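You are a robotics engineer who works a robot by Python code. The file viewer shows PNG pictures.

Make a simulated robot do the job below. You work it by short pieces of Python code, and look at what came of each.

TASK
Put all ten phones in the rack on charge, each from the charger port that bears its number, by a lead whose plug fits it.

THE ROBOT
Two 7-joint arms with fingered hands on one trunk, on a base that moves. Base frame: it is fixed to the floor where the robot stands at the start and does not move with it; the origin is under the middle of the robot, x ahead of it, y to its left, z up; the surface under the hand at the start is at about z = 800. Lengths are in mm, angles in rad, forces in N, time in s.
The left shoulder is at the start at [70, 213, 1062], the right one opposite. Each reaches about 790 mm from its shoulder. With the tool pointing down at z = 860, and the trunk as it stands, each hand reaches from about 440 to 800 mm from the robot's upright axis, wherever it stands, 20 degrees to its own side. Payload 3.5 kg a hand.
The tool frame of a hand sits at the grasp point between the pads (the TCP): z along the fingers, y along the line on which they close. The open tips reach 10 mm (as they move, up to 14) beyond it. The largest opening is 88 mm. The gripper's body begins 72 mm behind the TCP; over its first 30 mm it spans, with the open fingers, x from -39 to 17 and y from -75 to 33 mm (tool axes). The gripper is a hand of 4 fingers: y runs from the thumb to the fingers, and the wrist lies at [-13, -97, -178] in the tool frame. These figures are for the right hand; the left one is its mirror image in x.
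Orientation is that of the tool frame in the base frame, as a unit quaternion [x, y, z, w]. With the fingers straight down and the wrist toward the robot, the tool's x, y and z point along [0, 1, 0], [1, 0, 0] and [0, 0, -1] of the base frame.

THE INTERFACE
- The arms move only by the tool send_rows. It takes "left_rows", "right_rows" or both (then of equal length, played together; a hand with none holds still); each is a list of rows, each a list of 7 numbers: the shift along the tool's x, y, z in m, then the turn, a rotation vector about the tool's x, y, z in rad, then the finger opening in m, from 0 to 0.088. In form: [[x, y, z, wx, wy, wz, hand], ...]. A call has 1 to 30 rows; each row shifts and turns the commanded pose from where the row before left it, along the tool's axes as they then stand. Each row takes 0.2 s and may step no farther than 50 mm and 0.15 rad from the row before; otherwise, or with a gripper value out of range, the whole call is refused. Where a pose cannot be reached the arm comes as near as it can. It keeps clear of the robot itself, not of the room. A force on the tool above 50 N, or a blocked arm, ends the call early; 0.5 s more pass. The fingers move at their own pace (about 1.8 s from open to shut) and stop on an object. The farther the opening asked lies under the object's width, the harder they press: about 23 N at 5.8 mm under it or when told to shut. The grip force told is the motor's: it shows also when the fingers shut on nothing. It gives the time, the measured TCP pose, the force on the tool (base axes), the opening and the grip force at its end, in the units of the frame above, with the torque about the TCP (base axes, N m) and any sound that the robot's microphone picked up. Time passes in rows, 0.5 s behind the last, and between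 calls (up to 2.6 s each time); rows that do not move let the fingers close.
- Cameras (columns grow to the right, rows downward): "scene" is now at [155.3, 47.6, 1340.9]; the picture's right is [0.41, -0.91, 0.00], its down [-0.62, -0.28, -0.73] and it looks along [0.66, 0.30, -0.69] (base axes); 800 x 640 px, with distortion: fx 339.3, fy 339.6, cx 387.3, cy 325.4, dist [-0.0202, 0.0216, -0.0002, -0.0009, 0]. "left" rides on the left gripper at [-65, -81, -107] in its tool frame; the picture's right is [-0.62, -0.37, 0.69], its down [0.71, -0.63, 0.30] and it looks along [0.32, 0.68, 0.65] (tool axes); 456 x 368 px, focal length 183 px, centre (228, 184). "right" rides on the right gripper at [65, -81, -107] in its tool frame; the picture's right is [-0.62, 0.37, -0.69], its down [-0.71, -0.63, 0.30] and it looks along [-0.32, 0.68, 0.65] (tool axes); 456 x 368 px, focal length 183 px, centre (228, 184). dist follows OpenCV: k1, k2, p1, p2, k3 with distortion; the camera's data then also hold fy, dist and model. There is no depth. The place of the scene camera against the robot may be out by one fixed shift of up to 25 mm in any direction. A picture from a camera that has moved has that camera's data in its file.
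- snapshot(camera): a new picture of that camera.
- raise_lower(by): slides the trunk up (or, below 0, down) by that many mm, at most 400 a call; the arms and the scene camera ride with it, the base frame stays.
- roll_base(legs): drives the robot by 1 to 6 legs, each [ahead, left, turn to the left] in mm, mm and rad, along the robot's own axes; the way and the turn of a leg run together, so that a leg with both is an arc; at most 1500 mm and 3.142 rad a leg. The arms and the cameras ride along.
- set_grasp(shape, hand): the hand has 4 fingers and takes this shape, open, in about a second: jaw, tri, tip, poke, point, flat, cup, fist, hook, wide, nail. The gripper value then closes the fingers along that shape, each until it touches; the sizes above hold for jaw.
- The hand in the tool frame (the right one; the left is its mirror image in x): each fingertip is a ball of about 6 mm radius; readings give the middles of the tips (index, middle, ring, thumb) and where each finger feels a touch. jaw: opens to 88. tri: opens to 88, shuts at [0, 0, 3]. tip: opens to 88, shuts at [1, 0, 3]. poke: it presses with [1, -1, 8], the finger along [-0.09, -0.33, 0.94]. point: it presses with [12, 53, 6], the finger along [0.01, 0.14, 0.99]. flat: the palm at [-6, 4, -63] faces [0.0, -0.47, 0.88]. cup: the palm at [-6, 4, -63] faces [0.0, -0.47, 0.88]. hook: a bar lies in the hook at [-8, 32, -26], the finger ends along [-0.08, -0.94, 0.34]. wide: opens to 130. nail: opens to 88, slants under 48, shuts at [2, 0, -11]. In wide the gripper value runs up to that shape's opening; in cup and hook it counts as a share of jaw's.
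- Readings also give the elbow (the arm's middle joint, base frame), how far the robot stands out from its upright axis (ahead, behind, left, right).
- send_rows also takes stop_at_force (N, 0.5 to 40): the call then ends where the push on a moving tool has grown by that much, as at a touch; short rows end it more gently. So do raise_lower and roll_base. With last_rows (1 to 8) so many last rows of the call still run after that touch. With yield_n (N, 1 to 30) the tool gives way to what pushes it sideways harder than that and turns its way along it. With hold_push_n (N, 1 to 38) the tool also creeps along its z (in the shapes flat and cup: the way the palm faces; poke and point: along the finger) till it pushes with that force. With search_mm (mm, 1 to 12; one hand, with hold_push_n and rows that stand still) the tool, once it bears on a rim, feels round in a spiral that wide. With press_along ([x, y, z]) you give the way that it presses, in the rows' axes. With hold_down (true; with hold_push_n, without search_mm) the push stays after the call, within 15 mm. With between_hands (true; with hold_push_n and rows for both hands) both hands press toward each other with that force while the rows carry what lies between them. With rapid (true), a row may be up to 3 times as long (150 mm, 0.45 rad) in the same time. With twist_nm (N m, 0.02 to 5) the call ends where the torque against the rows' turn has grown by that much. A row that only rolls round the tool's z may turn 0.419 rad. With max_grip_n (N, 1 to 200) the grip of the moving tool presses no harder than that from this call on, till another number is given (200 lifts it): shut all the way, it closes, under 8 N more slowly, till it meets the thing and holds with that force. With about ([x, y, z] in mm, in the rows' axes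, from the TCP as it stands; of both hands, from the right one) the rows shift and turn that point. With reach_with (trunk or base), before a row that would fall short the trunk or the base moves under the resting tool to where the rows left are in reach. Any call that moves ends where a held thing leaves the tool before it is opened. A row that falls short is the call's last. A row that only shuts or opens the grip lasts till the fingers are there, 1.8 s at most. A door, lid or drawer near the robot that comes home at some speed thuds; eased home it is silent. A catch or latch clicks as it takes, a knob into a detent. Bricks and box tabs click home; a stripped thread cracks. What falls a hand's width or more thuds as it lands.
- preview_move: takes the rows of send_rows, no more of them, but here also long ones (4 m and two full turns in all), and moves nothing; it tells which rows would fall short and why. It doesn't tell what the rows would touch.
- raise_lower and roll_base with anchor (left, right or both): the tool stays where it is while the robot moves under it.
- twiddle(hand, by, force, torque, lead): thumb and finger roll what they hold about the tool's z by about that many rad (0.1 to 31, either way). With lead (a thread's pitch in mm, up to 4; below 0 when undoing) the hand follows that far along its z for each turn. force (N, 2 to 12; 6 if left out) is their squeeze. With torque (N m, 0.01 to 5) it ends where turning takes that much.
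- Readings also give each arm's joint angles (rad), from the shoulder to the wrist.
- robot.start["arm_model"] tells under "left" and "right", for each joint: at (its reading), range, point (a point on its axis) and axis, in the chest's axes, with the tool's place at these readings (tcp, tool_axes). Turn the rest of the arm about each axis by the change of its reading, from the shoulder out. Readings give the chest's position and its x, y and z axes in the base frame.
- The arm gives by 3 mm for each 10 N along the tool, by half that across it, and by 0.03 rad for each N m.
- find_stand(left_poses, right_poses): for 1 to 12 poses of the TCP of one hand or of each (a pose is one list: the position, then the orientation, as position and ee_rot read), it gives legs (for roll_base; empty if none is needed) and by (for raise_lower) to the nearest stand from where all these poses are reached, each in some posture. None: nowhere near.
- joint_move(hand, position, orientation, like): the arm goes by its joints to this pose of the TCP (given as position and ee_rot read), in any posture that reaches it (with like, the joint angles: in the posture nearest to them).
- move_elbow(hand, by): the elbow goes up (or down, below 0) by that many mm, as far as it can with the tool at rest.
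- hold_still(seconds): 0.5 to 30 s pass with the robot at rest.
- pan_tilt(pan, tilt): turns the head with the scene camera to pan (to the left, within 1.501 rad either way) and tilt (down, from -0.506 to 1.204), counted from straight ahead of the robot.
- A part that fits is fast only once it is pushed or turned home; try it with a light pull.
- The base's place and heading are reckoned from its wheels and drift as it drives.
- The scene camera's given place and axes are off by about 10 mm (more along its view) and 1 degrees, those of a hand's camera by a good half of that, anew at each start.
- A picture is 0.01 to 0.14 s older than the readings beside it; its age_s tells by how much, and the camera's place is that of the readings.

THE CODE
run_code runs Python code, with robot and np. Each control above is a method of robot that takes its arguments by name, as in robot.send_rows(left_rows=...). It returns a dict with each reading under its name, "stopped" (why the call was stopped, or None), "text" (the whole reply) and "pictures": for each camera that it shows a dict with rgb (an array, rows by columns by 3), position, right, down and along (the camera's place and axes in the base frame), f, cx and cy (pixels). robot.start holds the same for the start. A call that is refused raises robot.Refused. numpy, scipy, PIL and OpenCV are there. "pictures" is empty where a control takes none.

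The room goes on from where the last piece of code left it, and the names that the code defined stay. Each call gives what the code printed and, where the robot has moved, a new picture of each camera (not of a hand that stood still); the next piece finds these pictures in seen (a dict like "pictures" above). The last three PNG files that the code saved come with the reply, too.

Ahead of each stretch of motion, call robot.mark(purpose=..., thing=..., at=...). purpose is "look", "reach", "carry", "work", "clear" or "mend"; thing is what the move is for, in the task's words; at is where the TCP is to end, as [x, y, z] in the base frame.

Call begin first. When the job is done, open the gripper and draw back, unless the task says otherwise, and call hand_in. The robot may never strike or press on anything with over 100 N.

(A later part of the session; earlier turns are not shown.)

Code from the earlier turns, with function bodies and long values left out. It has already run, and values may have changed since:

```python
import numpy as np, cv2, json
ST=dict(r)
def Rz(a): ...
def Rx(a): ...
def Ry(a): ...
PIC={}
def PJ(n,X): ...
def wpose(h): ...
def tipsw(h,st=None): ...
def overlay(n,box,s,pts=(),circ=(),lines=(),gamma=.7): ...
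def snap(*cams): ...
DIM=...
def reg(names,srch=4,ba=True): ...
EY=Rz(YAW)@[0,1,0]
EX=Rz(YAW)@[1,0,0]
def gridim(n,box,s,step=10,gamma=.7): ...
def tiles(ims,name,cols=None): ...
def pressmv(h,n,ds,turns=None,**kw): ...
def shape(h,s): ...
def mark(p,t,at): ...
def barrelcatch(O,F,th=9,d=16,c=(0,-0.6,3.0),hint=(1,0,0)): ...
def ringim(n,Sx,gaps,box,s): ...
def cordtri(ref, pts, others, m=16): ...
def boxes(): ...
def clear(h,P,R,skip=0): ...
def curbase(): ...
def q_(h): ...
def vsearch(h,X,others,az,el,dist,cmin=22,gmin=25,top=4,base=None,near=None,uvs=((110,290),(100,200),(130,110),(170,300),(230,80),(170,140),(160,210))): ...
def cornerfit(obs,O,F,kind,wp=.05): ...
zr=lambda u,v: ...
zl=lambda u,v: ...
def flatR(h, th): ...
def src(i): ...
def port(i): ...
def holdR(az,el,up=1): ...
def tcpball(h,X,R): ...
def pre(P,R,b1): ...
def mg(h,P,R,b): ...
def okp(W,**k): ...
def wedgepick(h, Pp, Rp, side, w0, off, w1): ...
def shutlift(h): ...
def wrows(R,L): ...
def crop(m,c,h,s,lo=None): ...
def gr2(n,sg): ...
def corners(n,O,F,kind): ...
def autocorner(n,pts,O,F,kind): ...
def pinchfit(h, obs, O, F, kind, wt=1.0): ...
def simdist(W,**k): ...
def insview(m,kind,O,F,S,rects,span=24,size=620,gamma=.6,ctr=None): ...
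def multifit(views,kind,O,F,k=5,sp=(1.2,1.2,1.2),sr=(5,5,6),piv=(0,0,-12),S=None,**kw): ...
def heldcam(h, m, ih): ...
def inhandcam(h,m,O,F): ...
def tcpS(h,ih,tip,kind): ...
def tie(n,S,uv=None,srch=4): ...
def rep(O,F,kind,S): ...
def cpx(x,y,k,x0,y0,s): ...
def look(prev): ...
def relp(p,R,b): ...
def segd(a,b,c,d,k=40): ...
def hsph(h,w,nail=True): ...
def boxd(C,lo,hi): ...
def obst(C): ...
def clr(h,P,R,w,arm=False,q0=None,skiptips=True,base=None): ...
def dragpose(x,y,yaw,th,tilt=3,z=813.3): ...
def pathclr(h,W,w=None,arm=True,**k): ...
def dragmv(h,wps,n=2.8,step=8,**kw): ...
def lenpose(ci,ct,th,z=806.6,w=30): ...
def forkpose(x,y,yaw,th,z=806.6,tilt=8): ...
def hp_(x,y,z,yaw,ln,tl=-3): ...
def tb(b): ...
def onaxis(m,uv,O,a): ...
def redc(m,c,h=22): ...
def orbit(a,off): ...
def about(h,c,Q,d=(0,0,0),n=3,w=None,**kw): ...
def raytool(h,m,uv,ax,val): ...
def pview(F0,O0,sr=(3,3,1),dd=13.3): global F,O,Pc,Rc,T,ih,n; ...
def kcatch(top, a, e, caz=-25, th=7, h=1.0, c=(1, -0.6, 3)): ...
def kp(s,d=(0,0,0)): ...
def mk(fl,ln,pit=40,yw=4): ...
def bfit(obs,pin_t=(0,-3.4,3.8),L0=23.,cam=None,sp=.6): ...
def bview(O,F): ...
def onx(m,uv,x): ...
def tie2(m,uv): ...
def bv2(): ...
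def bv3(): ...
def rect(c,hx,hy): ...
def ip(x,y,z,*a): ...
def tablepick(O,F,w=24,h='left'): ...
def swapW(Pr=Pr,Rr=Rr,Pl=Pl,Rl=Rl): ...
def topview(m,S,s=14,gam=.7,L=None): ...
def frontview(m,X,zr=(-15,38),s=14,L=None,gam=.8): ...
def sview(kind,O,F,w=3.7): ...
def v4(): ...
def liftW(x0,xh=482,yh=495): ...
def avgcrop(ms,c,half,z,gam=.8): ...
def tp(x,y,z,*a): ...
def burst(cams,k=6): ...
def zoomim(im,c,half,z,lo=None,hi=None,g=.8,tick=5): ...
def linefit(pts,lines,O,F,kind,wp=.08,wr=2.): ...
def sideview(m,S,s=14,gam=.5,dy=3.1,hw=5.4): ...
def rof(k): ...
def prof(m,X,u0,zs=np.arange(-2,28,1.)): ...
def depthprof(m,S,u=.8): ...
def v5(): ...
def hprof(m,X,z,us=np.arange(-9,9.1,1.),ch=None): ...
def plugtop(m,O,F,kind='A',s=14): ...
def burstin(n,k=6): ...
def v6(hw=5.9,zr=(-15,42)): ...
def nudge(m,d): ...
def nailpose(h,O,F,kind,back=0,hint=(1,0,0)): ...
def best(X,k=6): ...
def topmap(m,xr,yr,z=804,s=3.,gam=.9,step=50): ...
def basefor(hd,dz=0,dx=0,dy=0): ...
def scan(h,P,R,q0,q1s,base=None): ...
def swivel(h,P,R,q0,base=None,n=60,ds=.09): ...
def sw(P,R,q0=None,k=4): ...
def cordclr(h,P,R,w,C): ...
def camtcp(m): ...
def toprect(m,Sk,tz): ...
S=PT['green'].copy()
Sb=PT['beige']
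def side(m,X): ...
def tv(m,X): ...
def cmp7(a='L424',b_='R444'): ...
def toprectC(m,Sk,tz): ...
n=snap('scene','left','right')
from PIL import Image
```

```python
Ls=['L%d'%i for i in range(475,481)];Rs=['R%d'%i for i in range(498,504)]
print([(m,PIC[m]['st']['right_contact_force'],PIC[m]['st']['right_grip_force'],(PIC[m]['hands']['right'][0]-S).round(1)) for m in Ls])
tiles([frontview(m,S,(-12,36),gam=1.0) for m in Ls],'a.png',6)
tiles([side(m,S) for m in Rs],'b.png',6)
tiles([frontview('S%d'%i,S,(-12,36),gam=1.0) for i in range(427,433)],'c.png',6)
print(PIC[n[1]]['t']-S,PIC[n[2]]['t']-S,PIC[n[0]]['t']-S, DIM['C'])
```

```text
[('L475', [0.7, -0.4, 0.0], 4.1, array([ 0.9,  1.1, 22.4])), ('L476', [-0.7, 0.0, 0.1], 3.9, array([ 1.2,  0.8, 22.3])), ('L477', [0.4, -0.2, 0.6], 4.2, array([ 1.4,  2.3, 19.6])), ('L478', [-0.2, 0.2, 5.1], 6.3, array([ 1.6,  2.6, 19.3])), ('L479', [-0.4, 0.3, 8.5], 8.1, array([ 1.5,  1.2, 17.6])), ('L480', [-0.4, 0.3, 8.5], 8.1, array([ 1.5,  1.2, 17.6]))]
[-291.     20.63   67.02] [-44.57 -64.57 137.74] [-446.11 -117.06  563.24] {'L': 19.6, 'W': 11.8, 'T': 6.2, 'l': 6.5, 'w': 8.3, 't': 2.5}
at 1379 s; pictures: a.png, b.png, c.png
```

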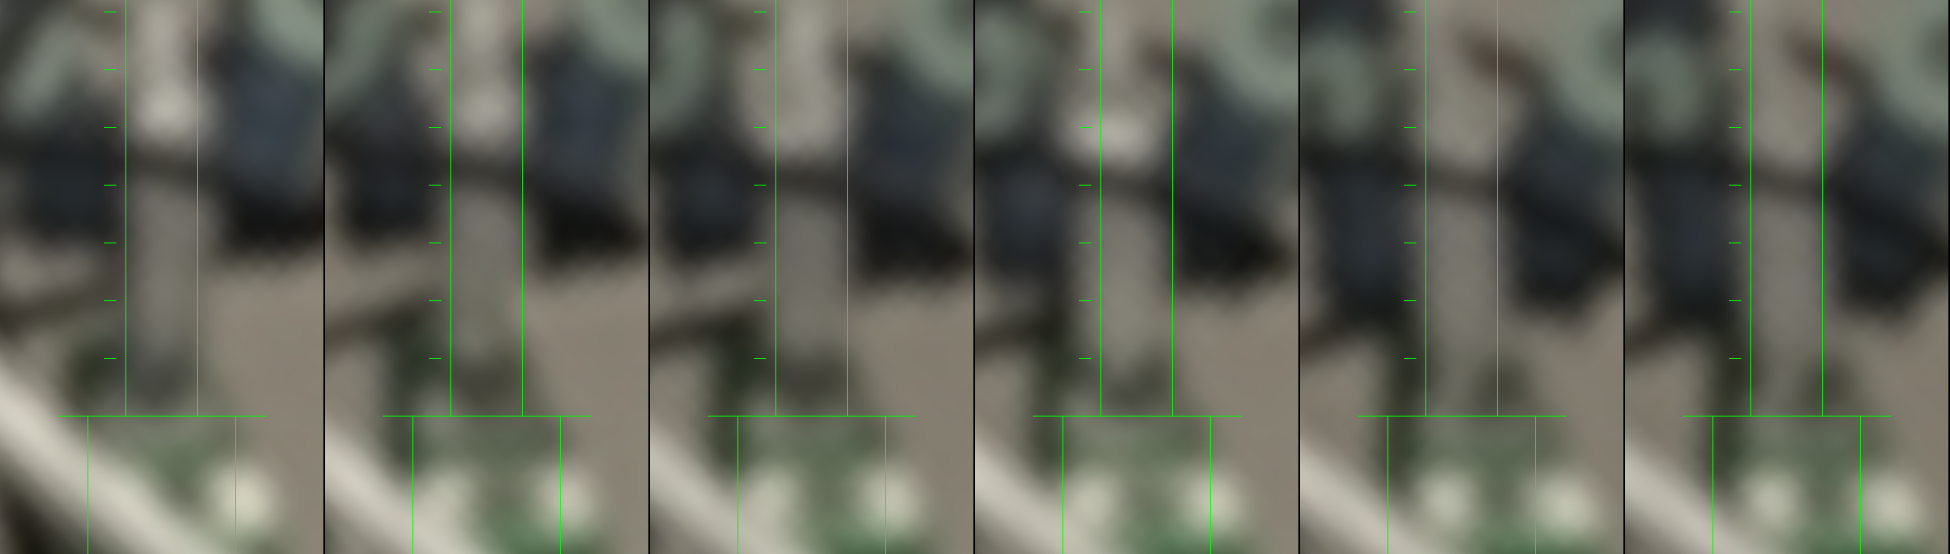

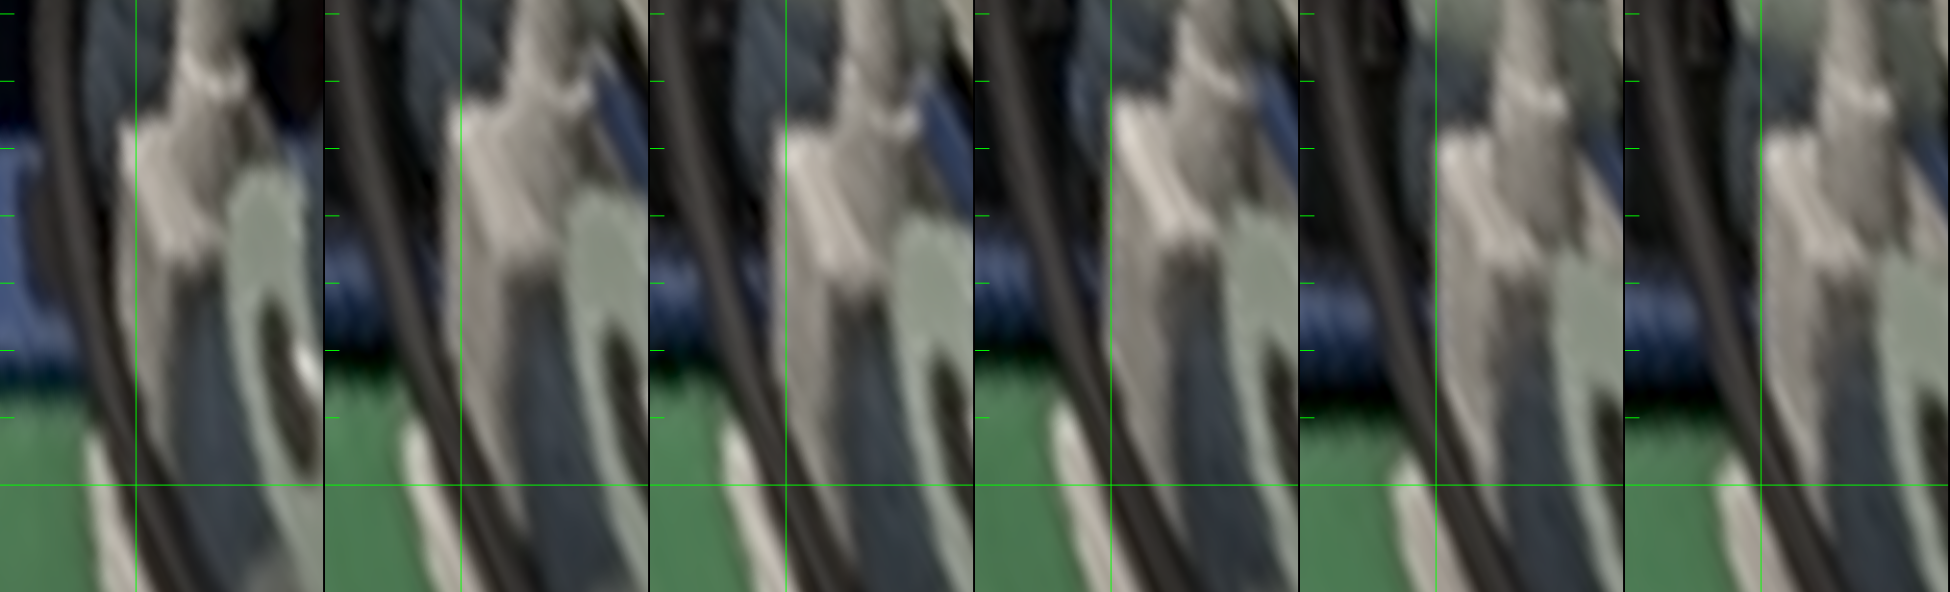

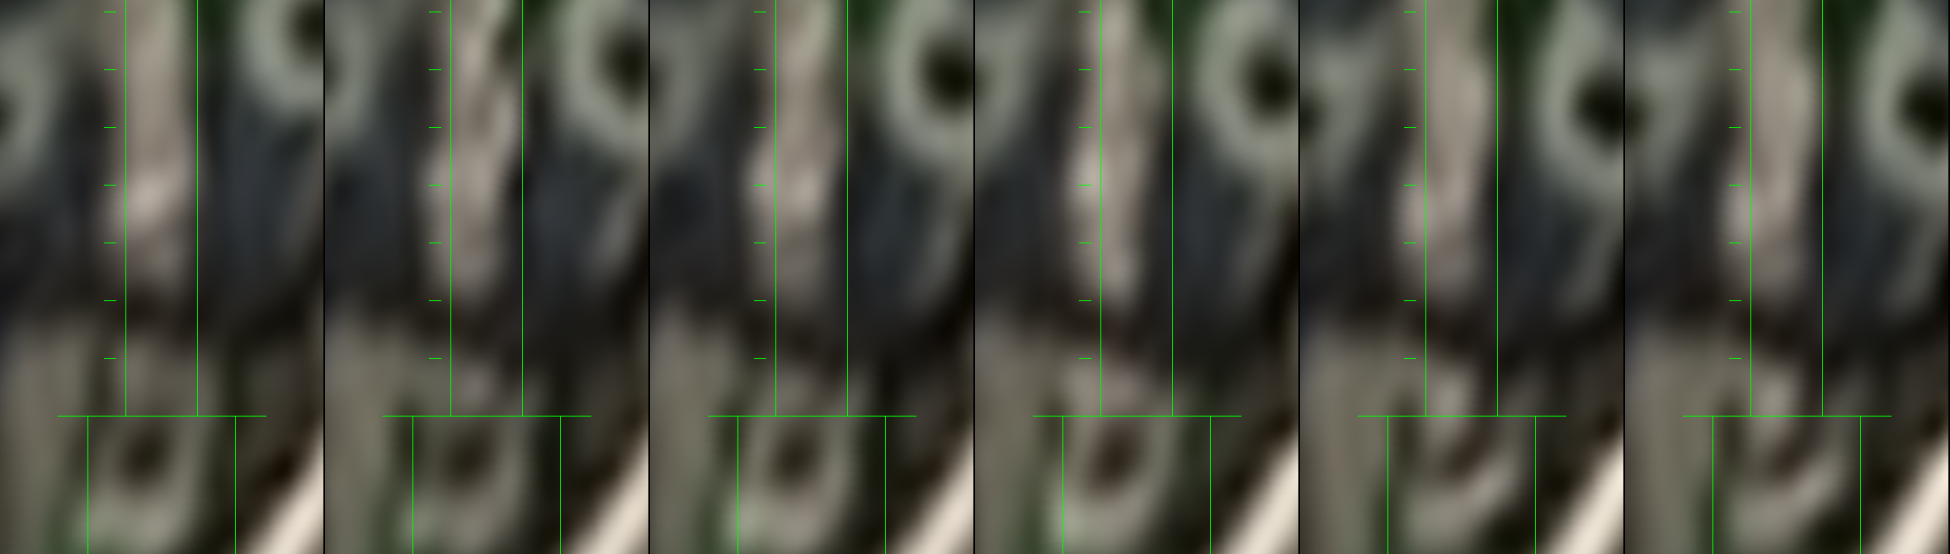

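```python
mark('work','phone plug into phone 6',wpose('right')[0]+[-.3,-1.6,-6])
r=pressmv('right',5.5,[[-.08,-.35,0]]*4+[[0,0,0]]*4,max_grip_n=8)
n=snap('scene','left','right');reg(n);burstin(n);print(ST['right_fingertips'],tipsw('right')[[0,3]].mean(0)-S,ST['right_wrist_torque'])
tiles([toprectC(n[2],S,-1.0),tv(n[2],S),gridim(n[2],(188,204,232,246),17,5,gamma=.7)],'b.png',4);cmp7('L424','R444')
```

```text
right [685.9 525.6 988.6] F [-0.5, 1.1, 5.2] w 0.0 g 8.2 t 1380.5  ['right_mean force: [-0.06, 0.21, 5.5]', 'right_touch: [[0.4, 4.5, 3.4], -, -, [-0.4, -2.6, 2.7]]']
   moved [-1.69 -2.19  0.77]
snap ['S433', 'L481', 'R504']
{'S433': (13, array([-0.1, -0. ,  0. ,  0.2, -0.5,  0.3])), 'L481': (5, array([ 0.2,  0. , -0.3, -0.2,  0.4, -0.2])), 'R504': (2, array([-0.2, -0. , -0.1,  0.1, -0.3, -0. ]))}
[[1.0, 7.2, 3.9], [-7.5, -1.8, -48.8], [-21.0, -3.6, -54.8], [-1.4, -6.9, 3.0]] [ 0.09 -0.12 14.41] [0.0, -0.01, -0.02]
at 1381 s; pictures: scene, b.png, a.png
```

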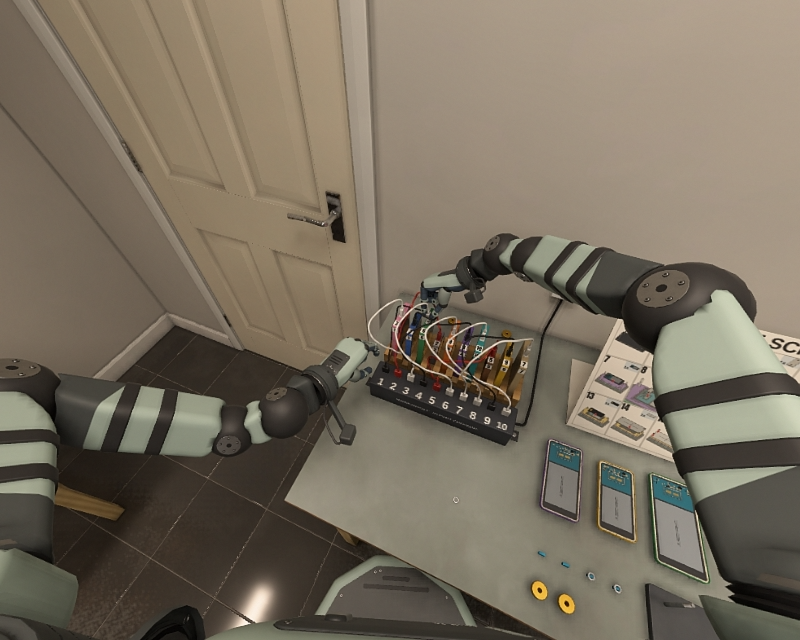

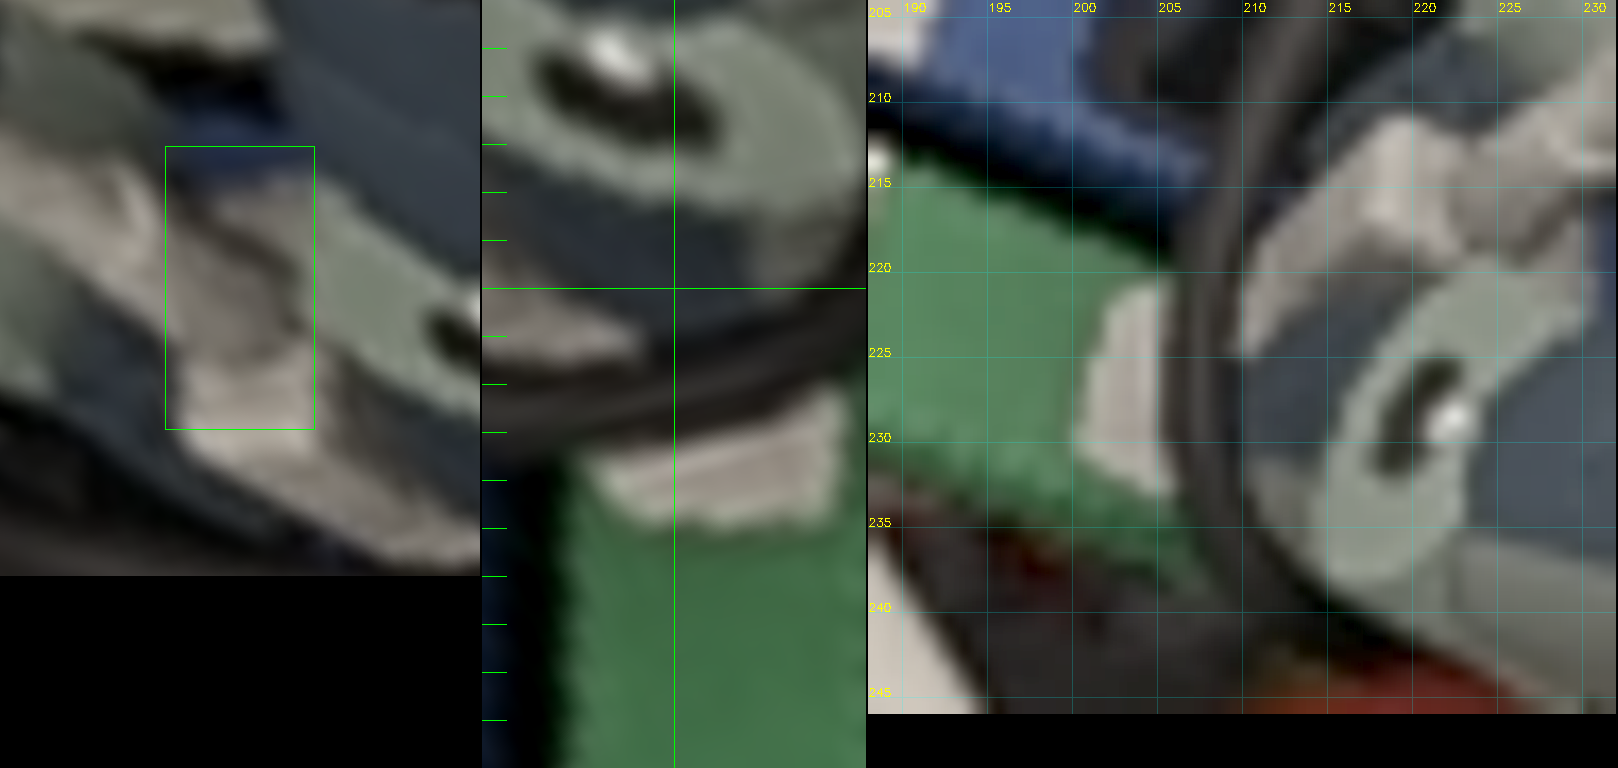

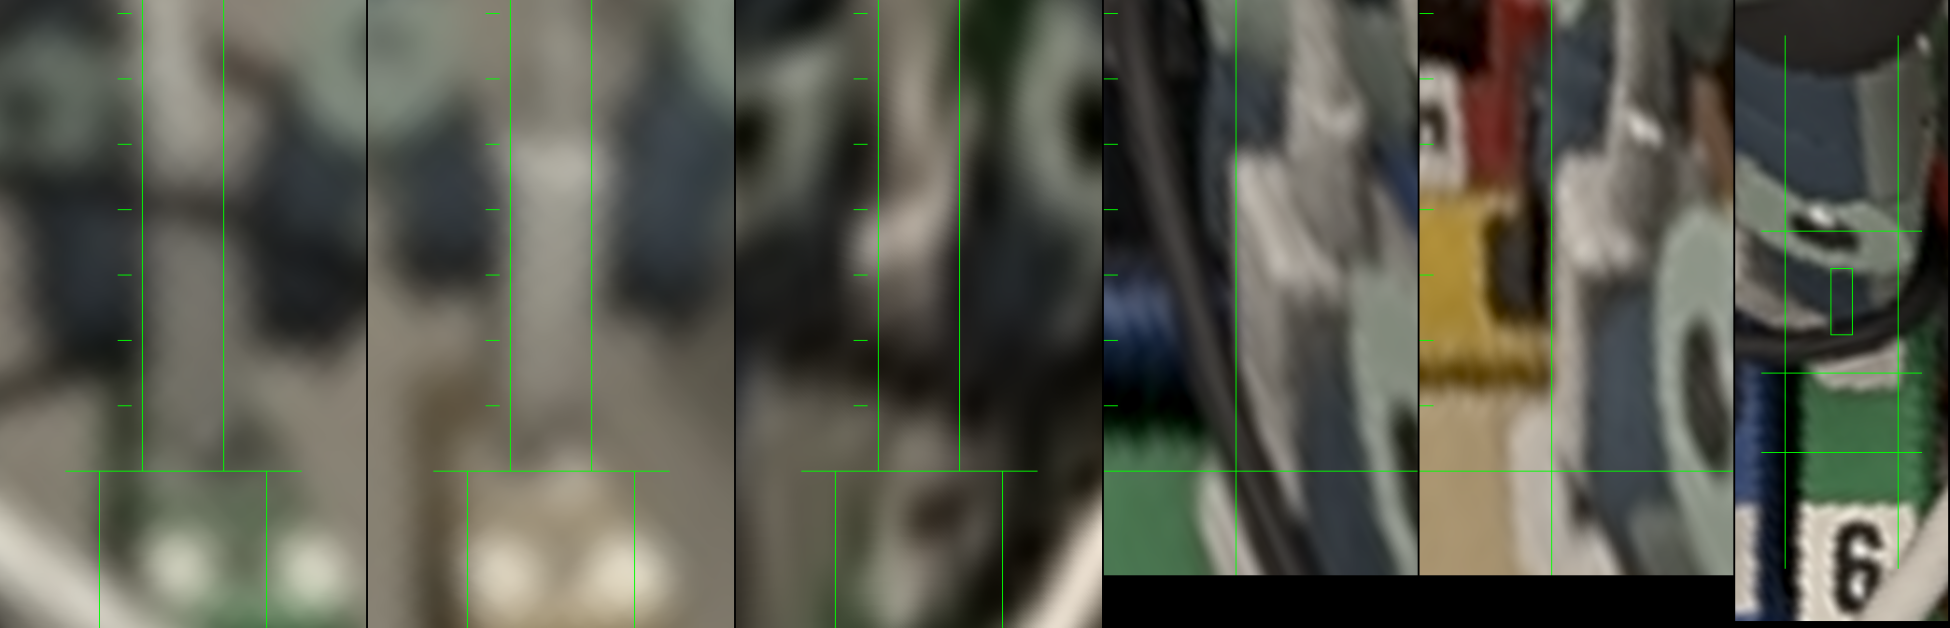

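```python
def model_lines(tip,lean=(0,0),yaw=0,sock=None):
    F=Rz(yaw)@Rx(lean[0])@Ry(lean[1]);B=np.column_stack([EX,EY,[0,0,1]])@F
    def box(w,t,z0,z1):
        L=[];c=[(-w/2,-t/2),(w/2,-t/2),(w/2,t/2),(-w/2,t/2)]
        for i in range(4):
            a,b=c[i],c[(i+1)%4]
            for z in(z0,z1): L.append((tip+B@[*a,z],tip+B@[*b,z]))
            L.append((tip+B@[*a,z0],tip+B@[*a,z1]))
        return L
    L=box(11.8,6.2,6.5,26.1)+box(8.3,2.5,0,6.5)
    if sock is not None:
        for w,t in((18.3,10.0),(10.1,3.8)):
            c=[(-w/2,-t/2),(w/2,-t/2),(w/2,t/2),(-w/2,t/2)]
            L+=[(sock+c[i][0]*EX+c[i][1]*EY,sock+c[(i+1)%4][0]*EX+c[(i+1)%4][1]*EY) for i in range(4)]
    return L
def W3(X,d): return X+d[0]*EX+d[1]*EY+np.array([0,0,d[2]])
def ovl(m,X,L,hp,s,gam=.8):
    c=PJ(m,X+[0,0,10]);box=(int(c[0])-hp,int(c[1])-hp,int(c[0])+hp,int(c[1])+hp)
    return np.concatenate([overlay(m,box,s,gamma=gam),overlay(m,box,s,lines=L,gamma=gam)],0)
L=model_lines(W3(S,(-.3,-.5,-1)),sock=W3(S,(-.6,-1.8,0)))
tiles([ovl(n[2],S,L,22,15),ovl(n[1],S,L,15,22,1.),ovl(n[0],S,L,10,30,.9)],'a.png',3)
```

```text
at 1381 s; pictures: a.png
```

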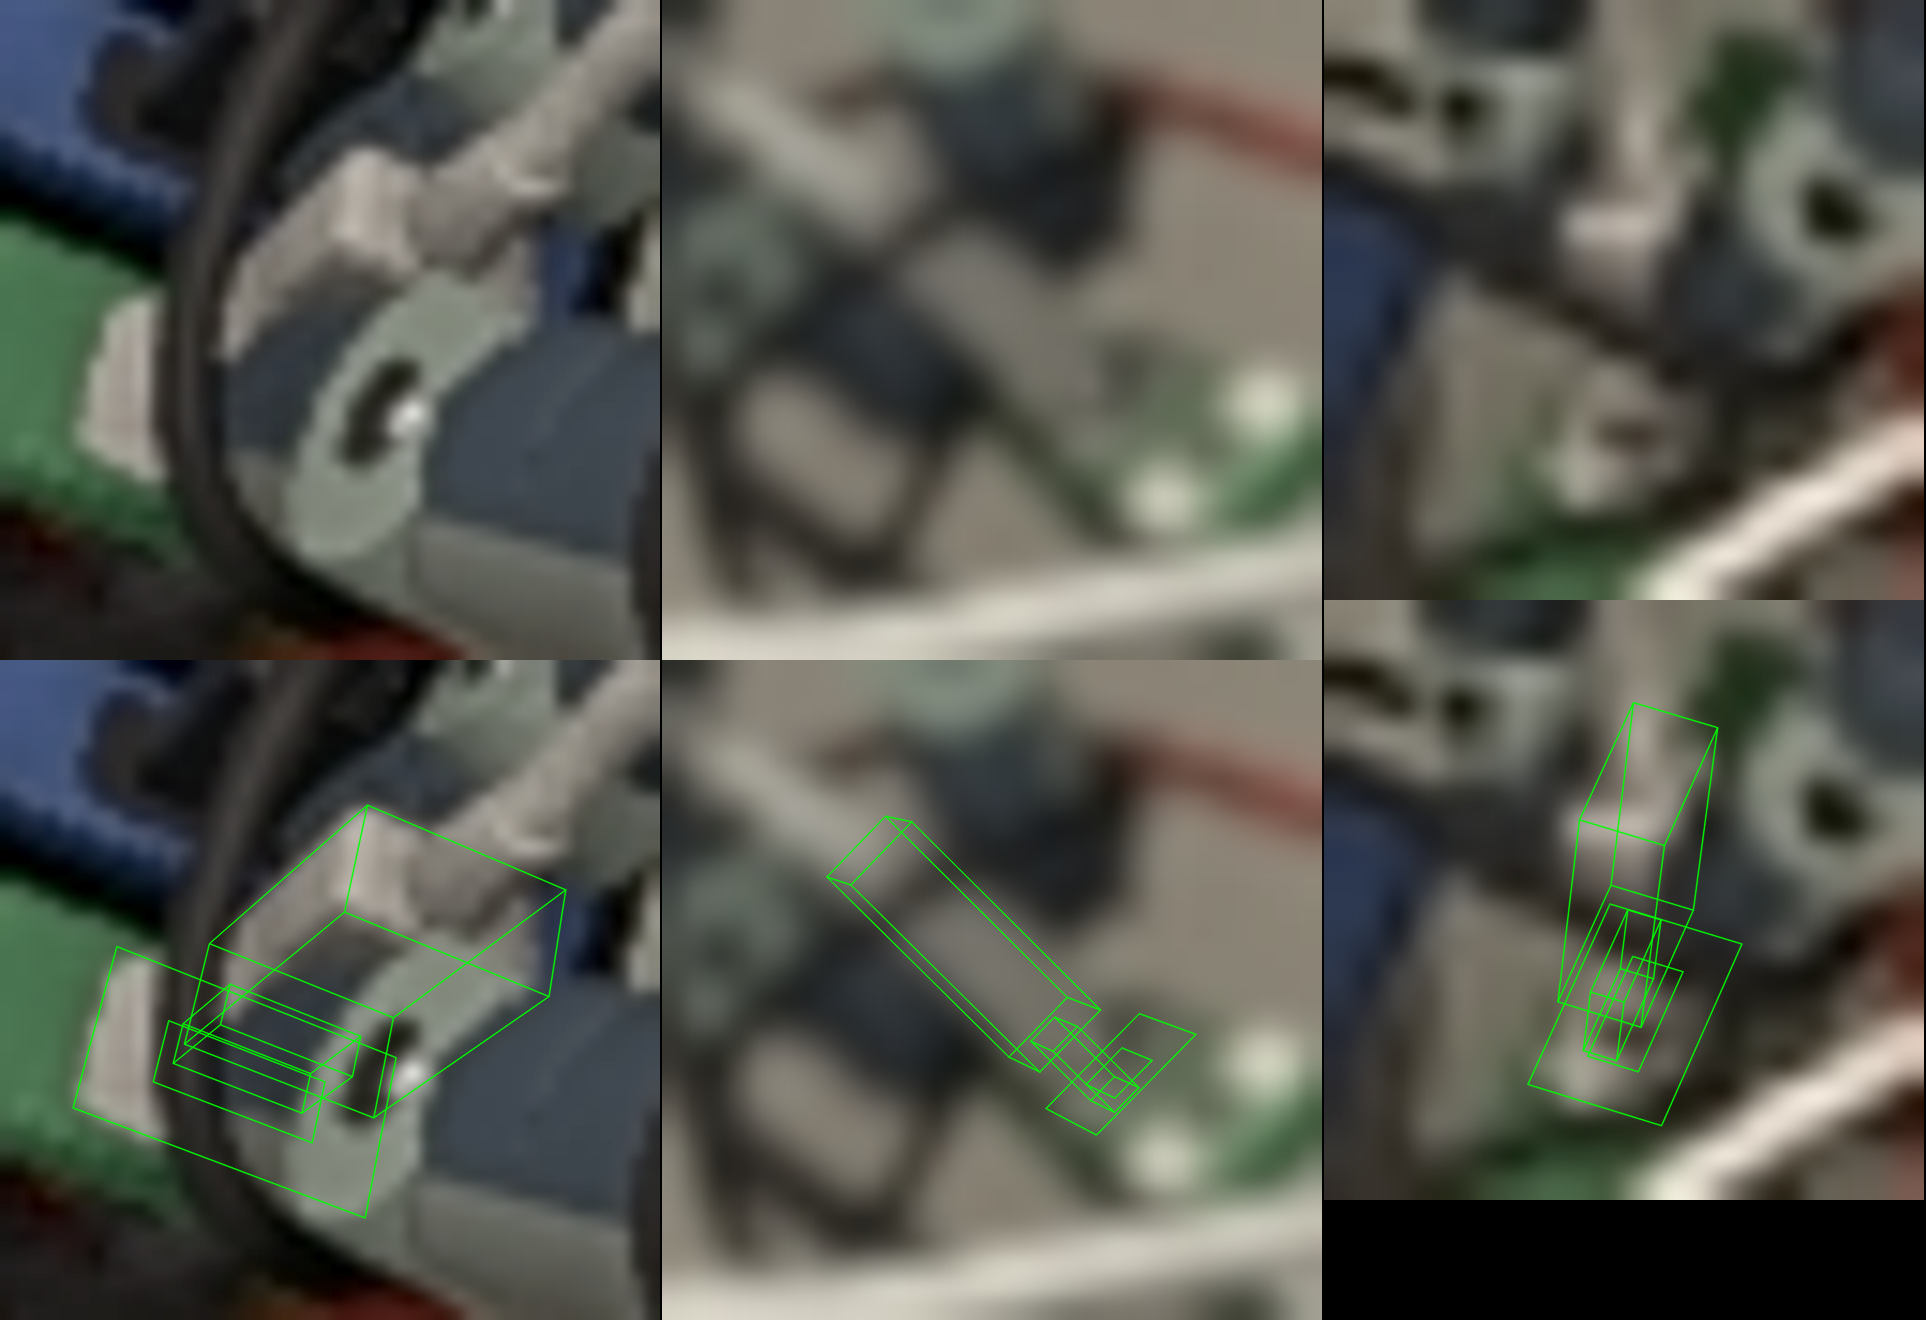

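```python
r=pressmv('right',4.5,[[0,-.45,0]]*4+[[0,0,0]]*3,max_grip_n=8)
n=snap('scene','left','right');reg(n);burstin(n);print(ST['right_fingertips'],tipsw('right')[[0,3]].mean(0)-S,ST['right_wrist_torque'])
tiles([toprectC(n[2],S,0),tv(n[2],S),gridim(n[2],(188,204,232,246),17,5,gamma=.7)],'b.png',4);cmp7('L424','R444')
```

```text
right [686.5 523.9 988.1] F [0.1, 1.2, 3.3] w 0.0 g 8.1 t 1382.1  ['right_mean force: [0.09, 1.3, 3.92]', 'right_touch: [[-0.1, 4.0, 4.3], -, -, [0.2, -2.7, 3.0]]']
   moved [-0.42 -2.3   0.07]
snap ['S434', 'L482', 'R505']
{'S434': (13, array([-0.1, -0. ,  0. ,  0.2, -0.5,  0.3])), 'L482': (5, array([ 0.2,  0. , -0.3, -0.2,  0.3, -0.2])), 'R505': (3, array([ 0.1, -0.2,  0.1,  0.3,  0.2,  0.1]))}
[[1.0, 7.2, 3.9], [-7.5, -1.8, -48.8], [-21.0, -3.6, -54.8], [-1.4, -6.9, 3.0]] [ 0.13 -2.07 14.6 ] [0.05, 0.02, -0.02]
at 1382 s; pictures: scene, b.png, a.png
```

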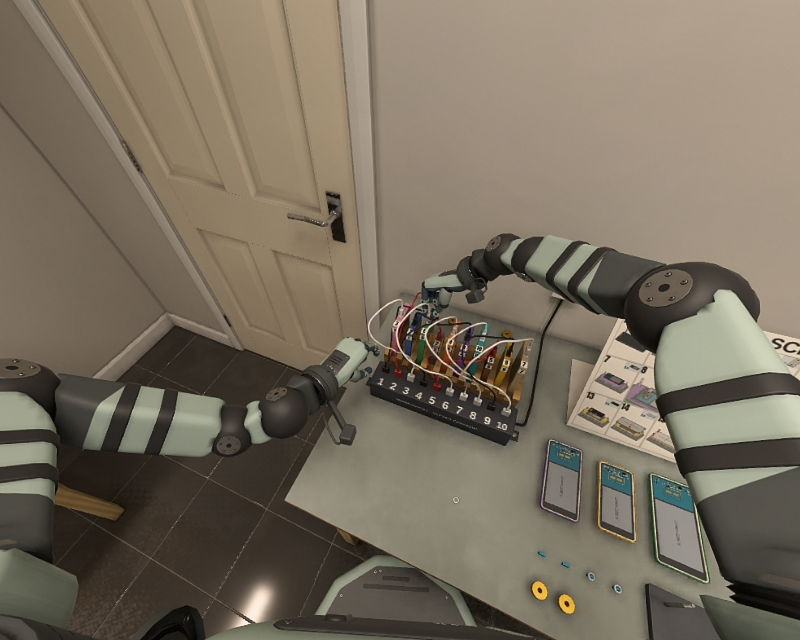

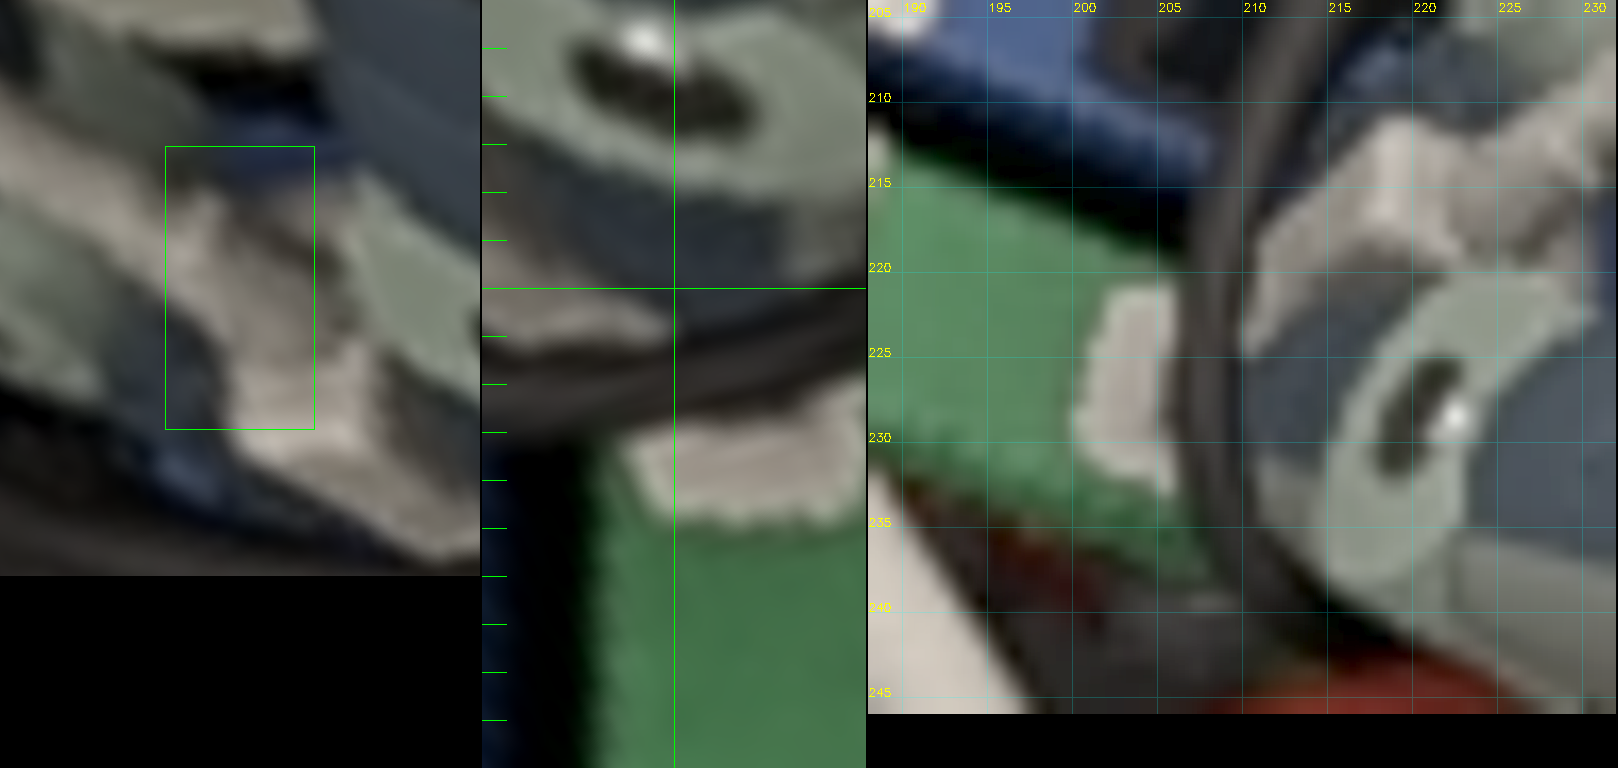

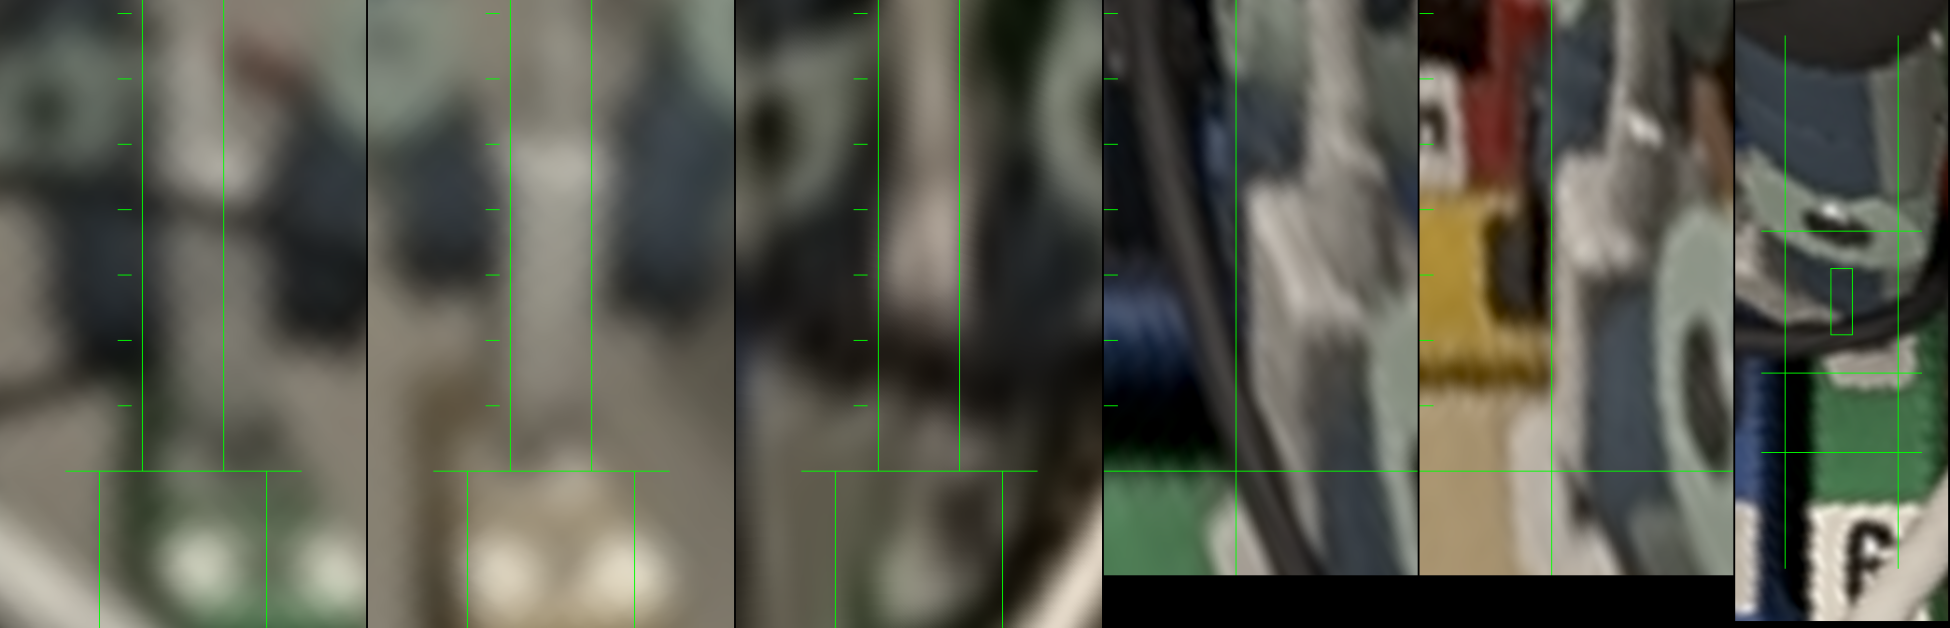

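```python
r=pressmv('right',3,[[0,-.3,0]]*3+[[0,0,0]]*4,max_grip_n=8)
n=snap('scene','left','right');reg(n);burstin(n);print(ST['right_fingertips'],tipsw('right')[[0,3]].mean(0)-S,ST['right_wrist_torque'])
S2=W3(S,(-.5,-3.0,0))
def chk(tz=0,a='L424',b_='R444'):
    tiles([toprectC(n[2],S2,tz),tv(n[2],S2),gridim(n[2],(188,204,232,246),17,5,gamma=.7)],'b.png',4)
    tiles([frontview(n[1],S2,(-12,36),gam=1.0),frontview(a,Sb,(-12,36),gam=1.0),frontview(n[0],S2,(-12,36),gam=1.1),side(n[2],S2),side(b_,Sb),topview(n[2],S2,9.5,gam=.9)],'a.png',6)
chk()
```

```text
right [686.1 523.4 988.3] F [-0.4, 0.9, 2.8] w 0.0 g 8.0 t 1383.7  ['right_mean force: [0.59, 1.55, 3.49]', 'right_touch: [[0.5, 4.2, 4.2], -, -, [-0.2, -3.4, 2.8]]']
   moved [-0.87 -0.85  0.08]
snap ['S435', 'L483', 'R506']
{'S435': (13, array([-0.1, -0. , -0. ,  0.2, -0.5,  0.1])), 'L483': (5, array([ 0.1,  0.1, -0.2, -0.3,  0.2, -0.1])), 'R506': (3, array([ 0.1, -0.2,  0.1,  0.3,  0.2,  0.1]))}
[[1.0, 7.2, 3.9], [-7.5, -1.8, -48.8], [-21.0, -3.6, -54.8], [-1.4, -6.9, 3.0]] [-0.34 -2.56 14.83] [0.04, 0.0, 0.0]
at 1384 s; pictures: scene, b.png, a.png
```

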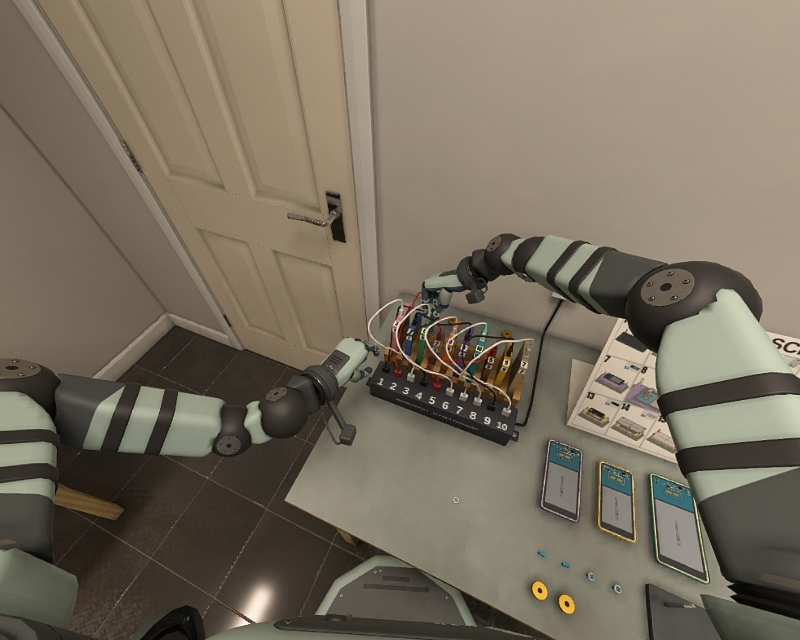

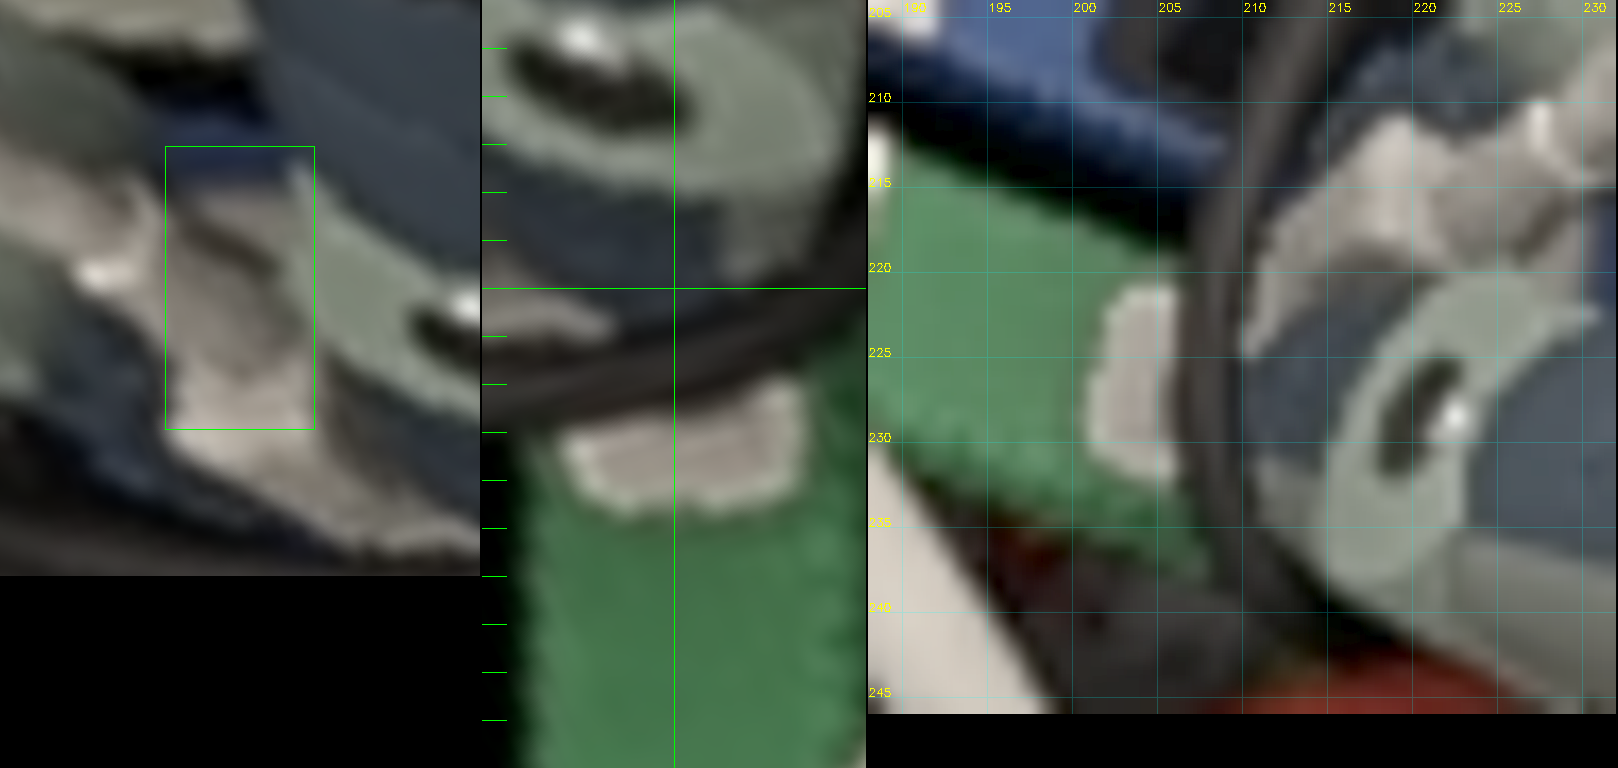

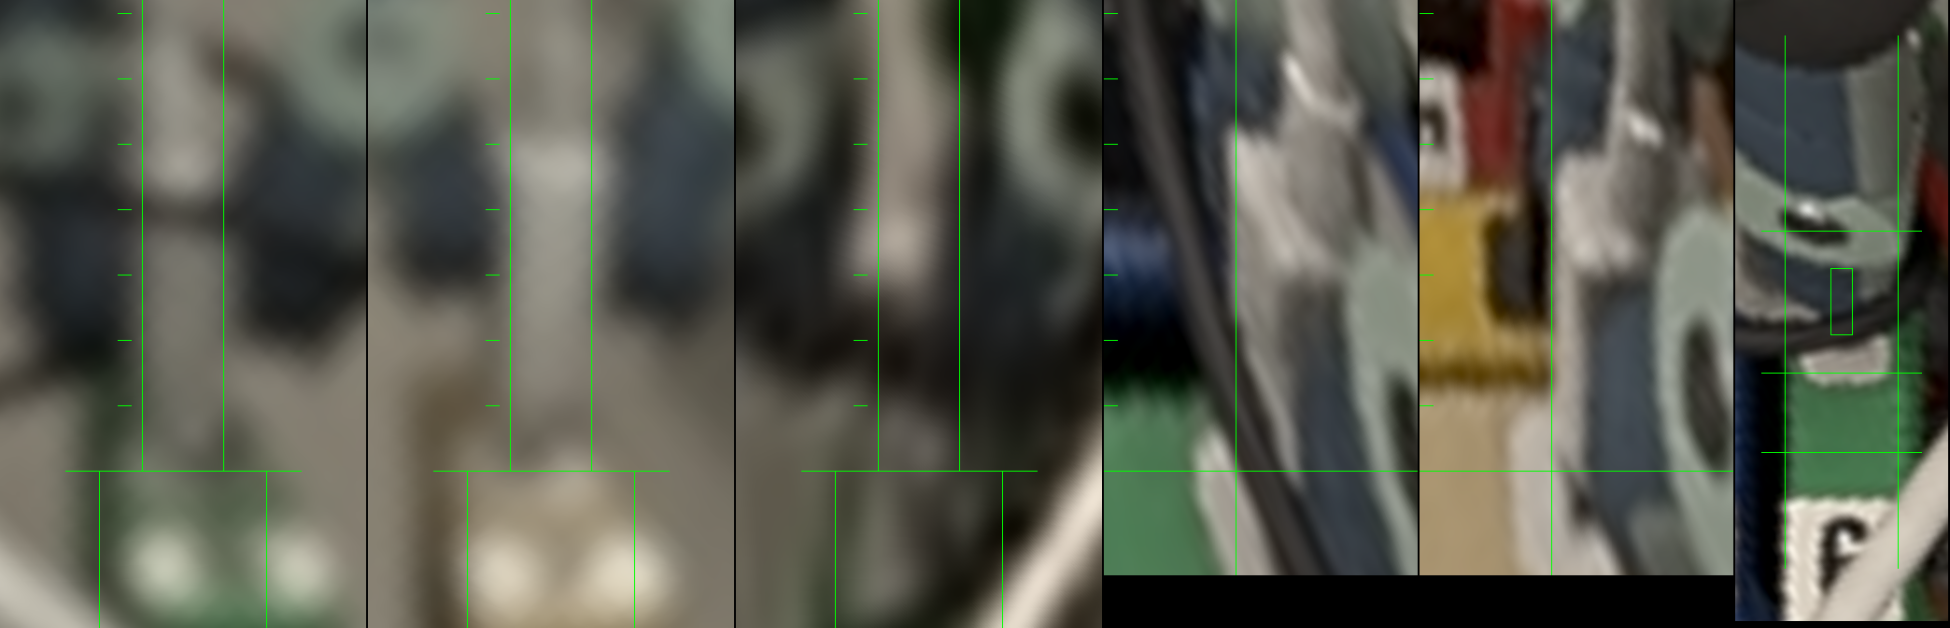

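```python
r=pressmv('right',10.5,[[-.1,0,0]]*3+[[0,0,0]]*5,max_grip_n=12)
n=snap('scene','left','right');reg(n);burstin(n);print(ST['right_fingertips'],tipsw('right')[[0,3]].mean(0)-S,ST['right_wrist_torque'])
chk(-2,'L425','R445')
```

```text
right [686.4 523.9 987.1] F [-0.2, 0.3, 10.5] w 0.0 g 11.7 t 1385.5  ['right_mean force: [0.06, 0.72, 9.81]', 'right_touch: [[1.0, 3.8, 5.0], -, -, [-1.1, -3.5, 3.0]]']
   moved [-0.1   0.14 -1.36]
snap ['S436', 'L484', 'R507']
{'S436': (13, array([-0. , -0. ,  0. ,  0.1, -0.5,  0.4])), 'L484': (5, array([ 0.3, -0. , -0.5, -0.1,  0.6, -0.2])), 'R507': (3, array([-0.3,  0.1, -0.2,  0. , -0.5, -0.1]))}
[[1.5, 7.5, 3.7], [-7.5, -1.8, -48.8], [-21.0, -3.6, -54.8], [-2.0, -6.6, 3.1]] [ 0.14 -1.98 13.76] [0.02, 0.0, 0.01]
at 1386 s; pictures: scene, b.png, a.png
```

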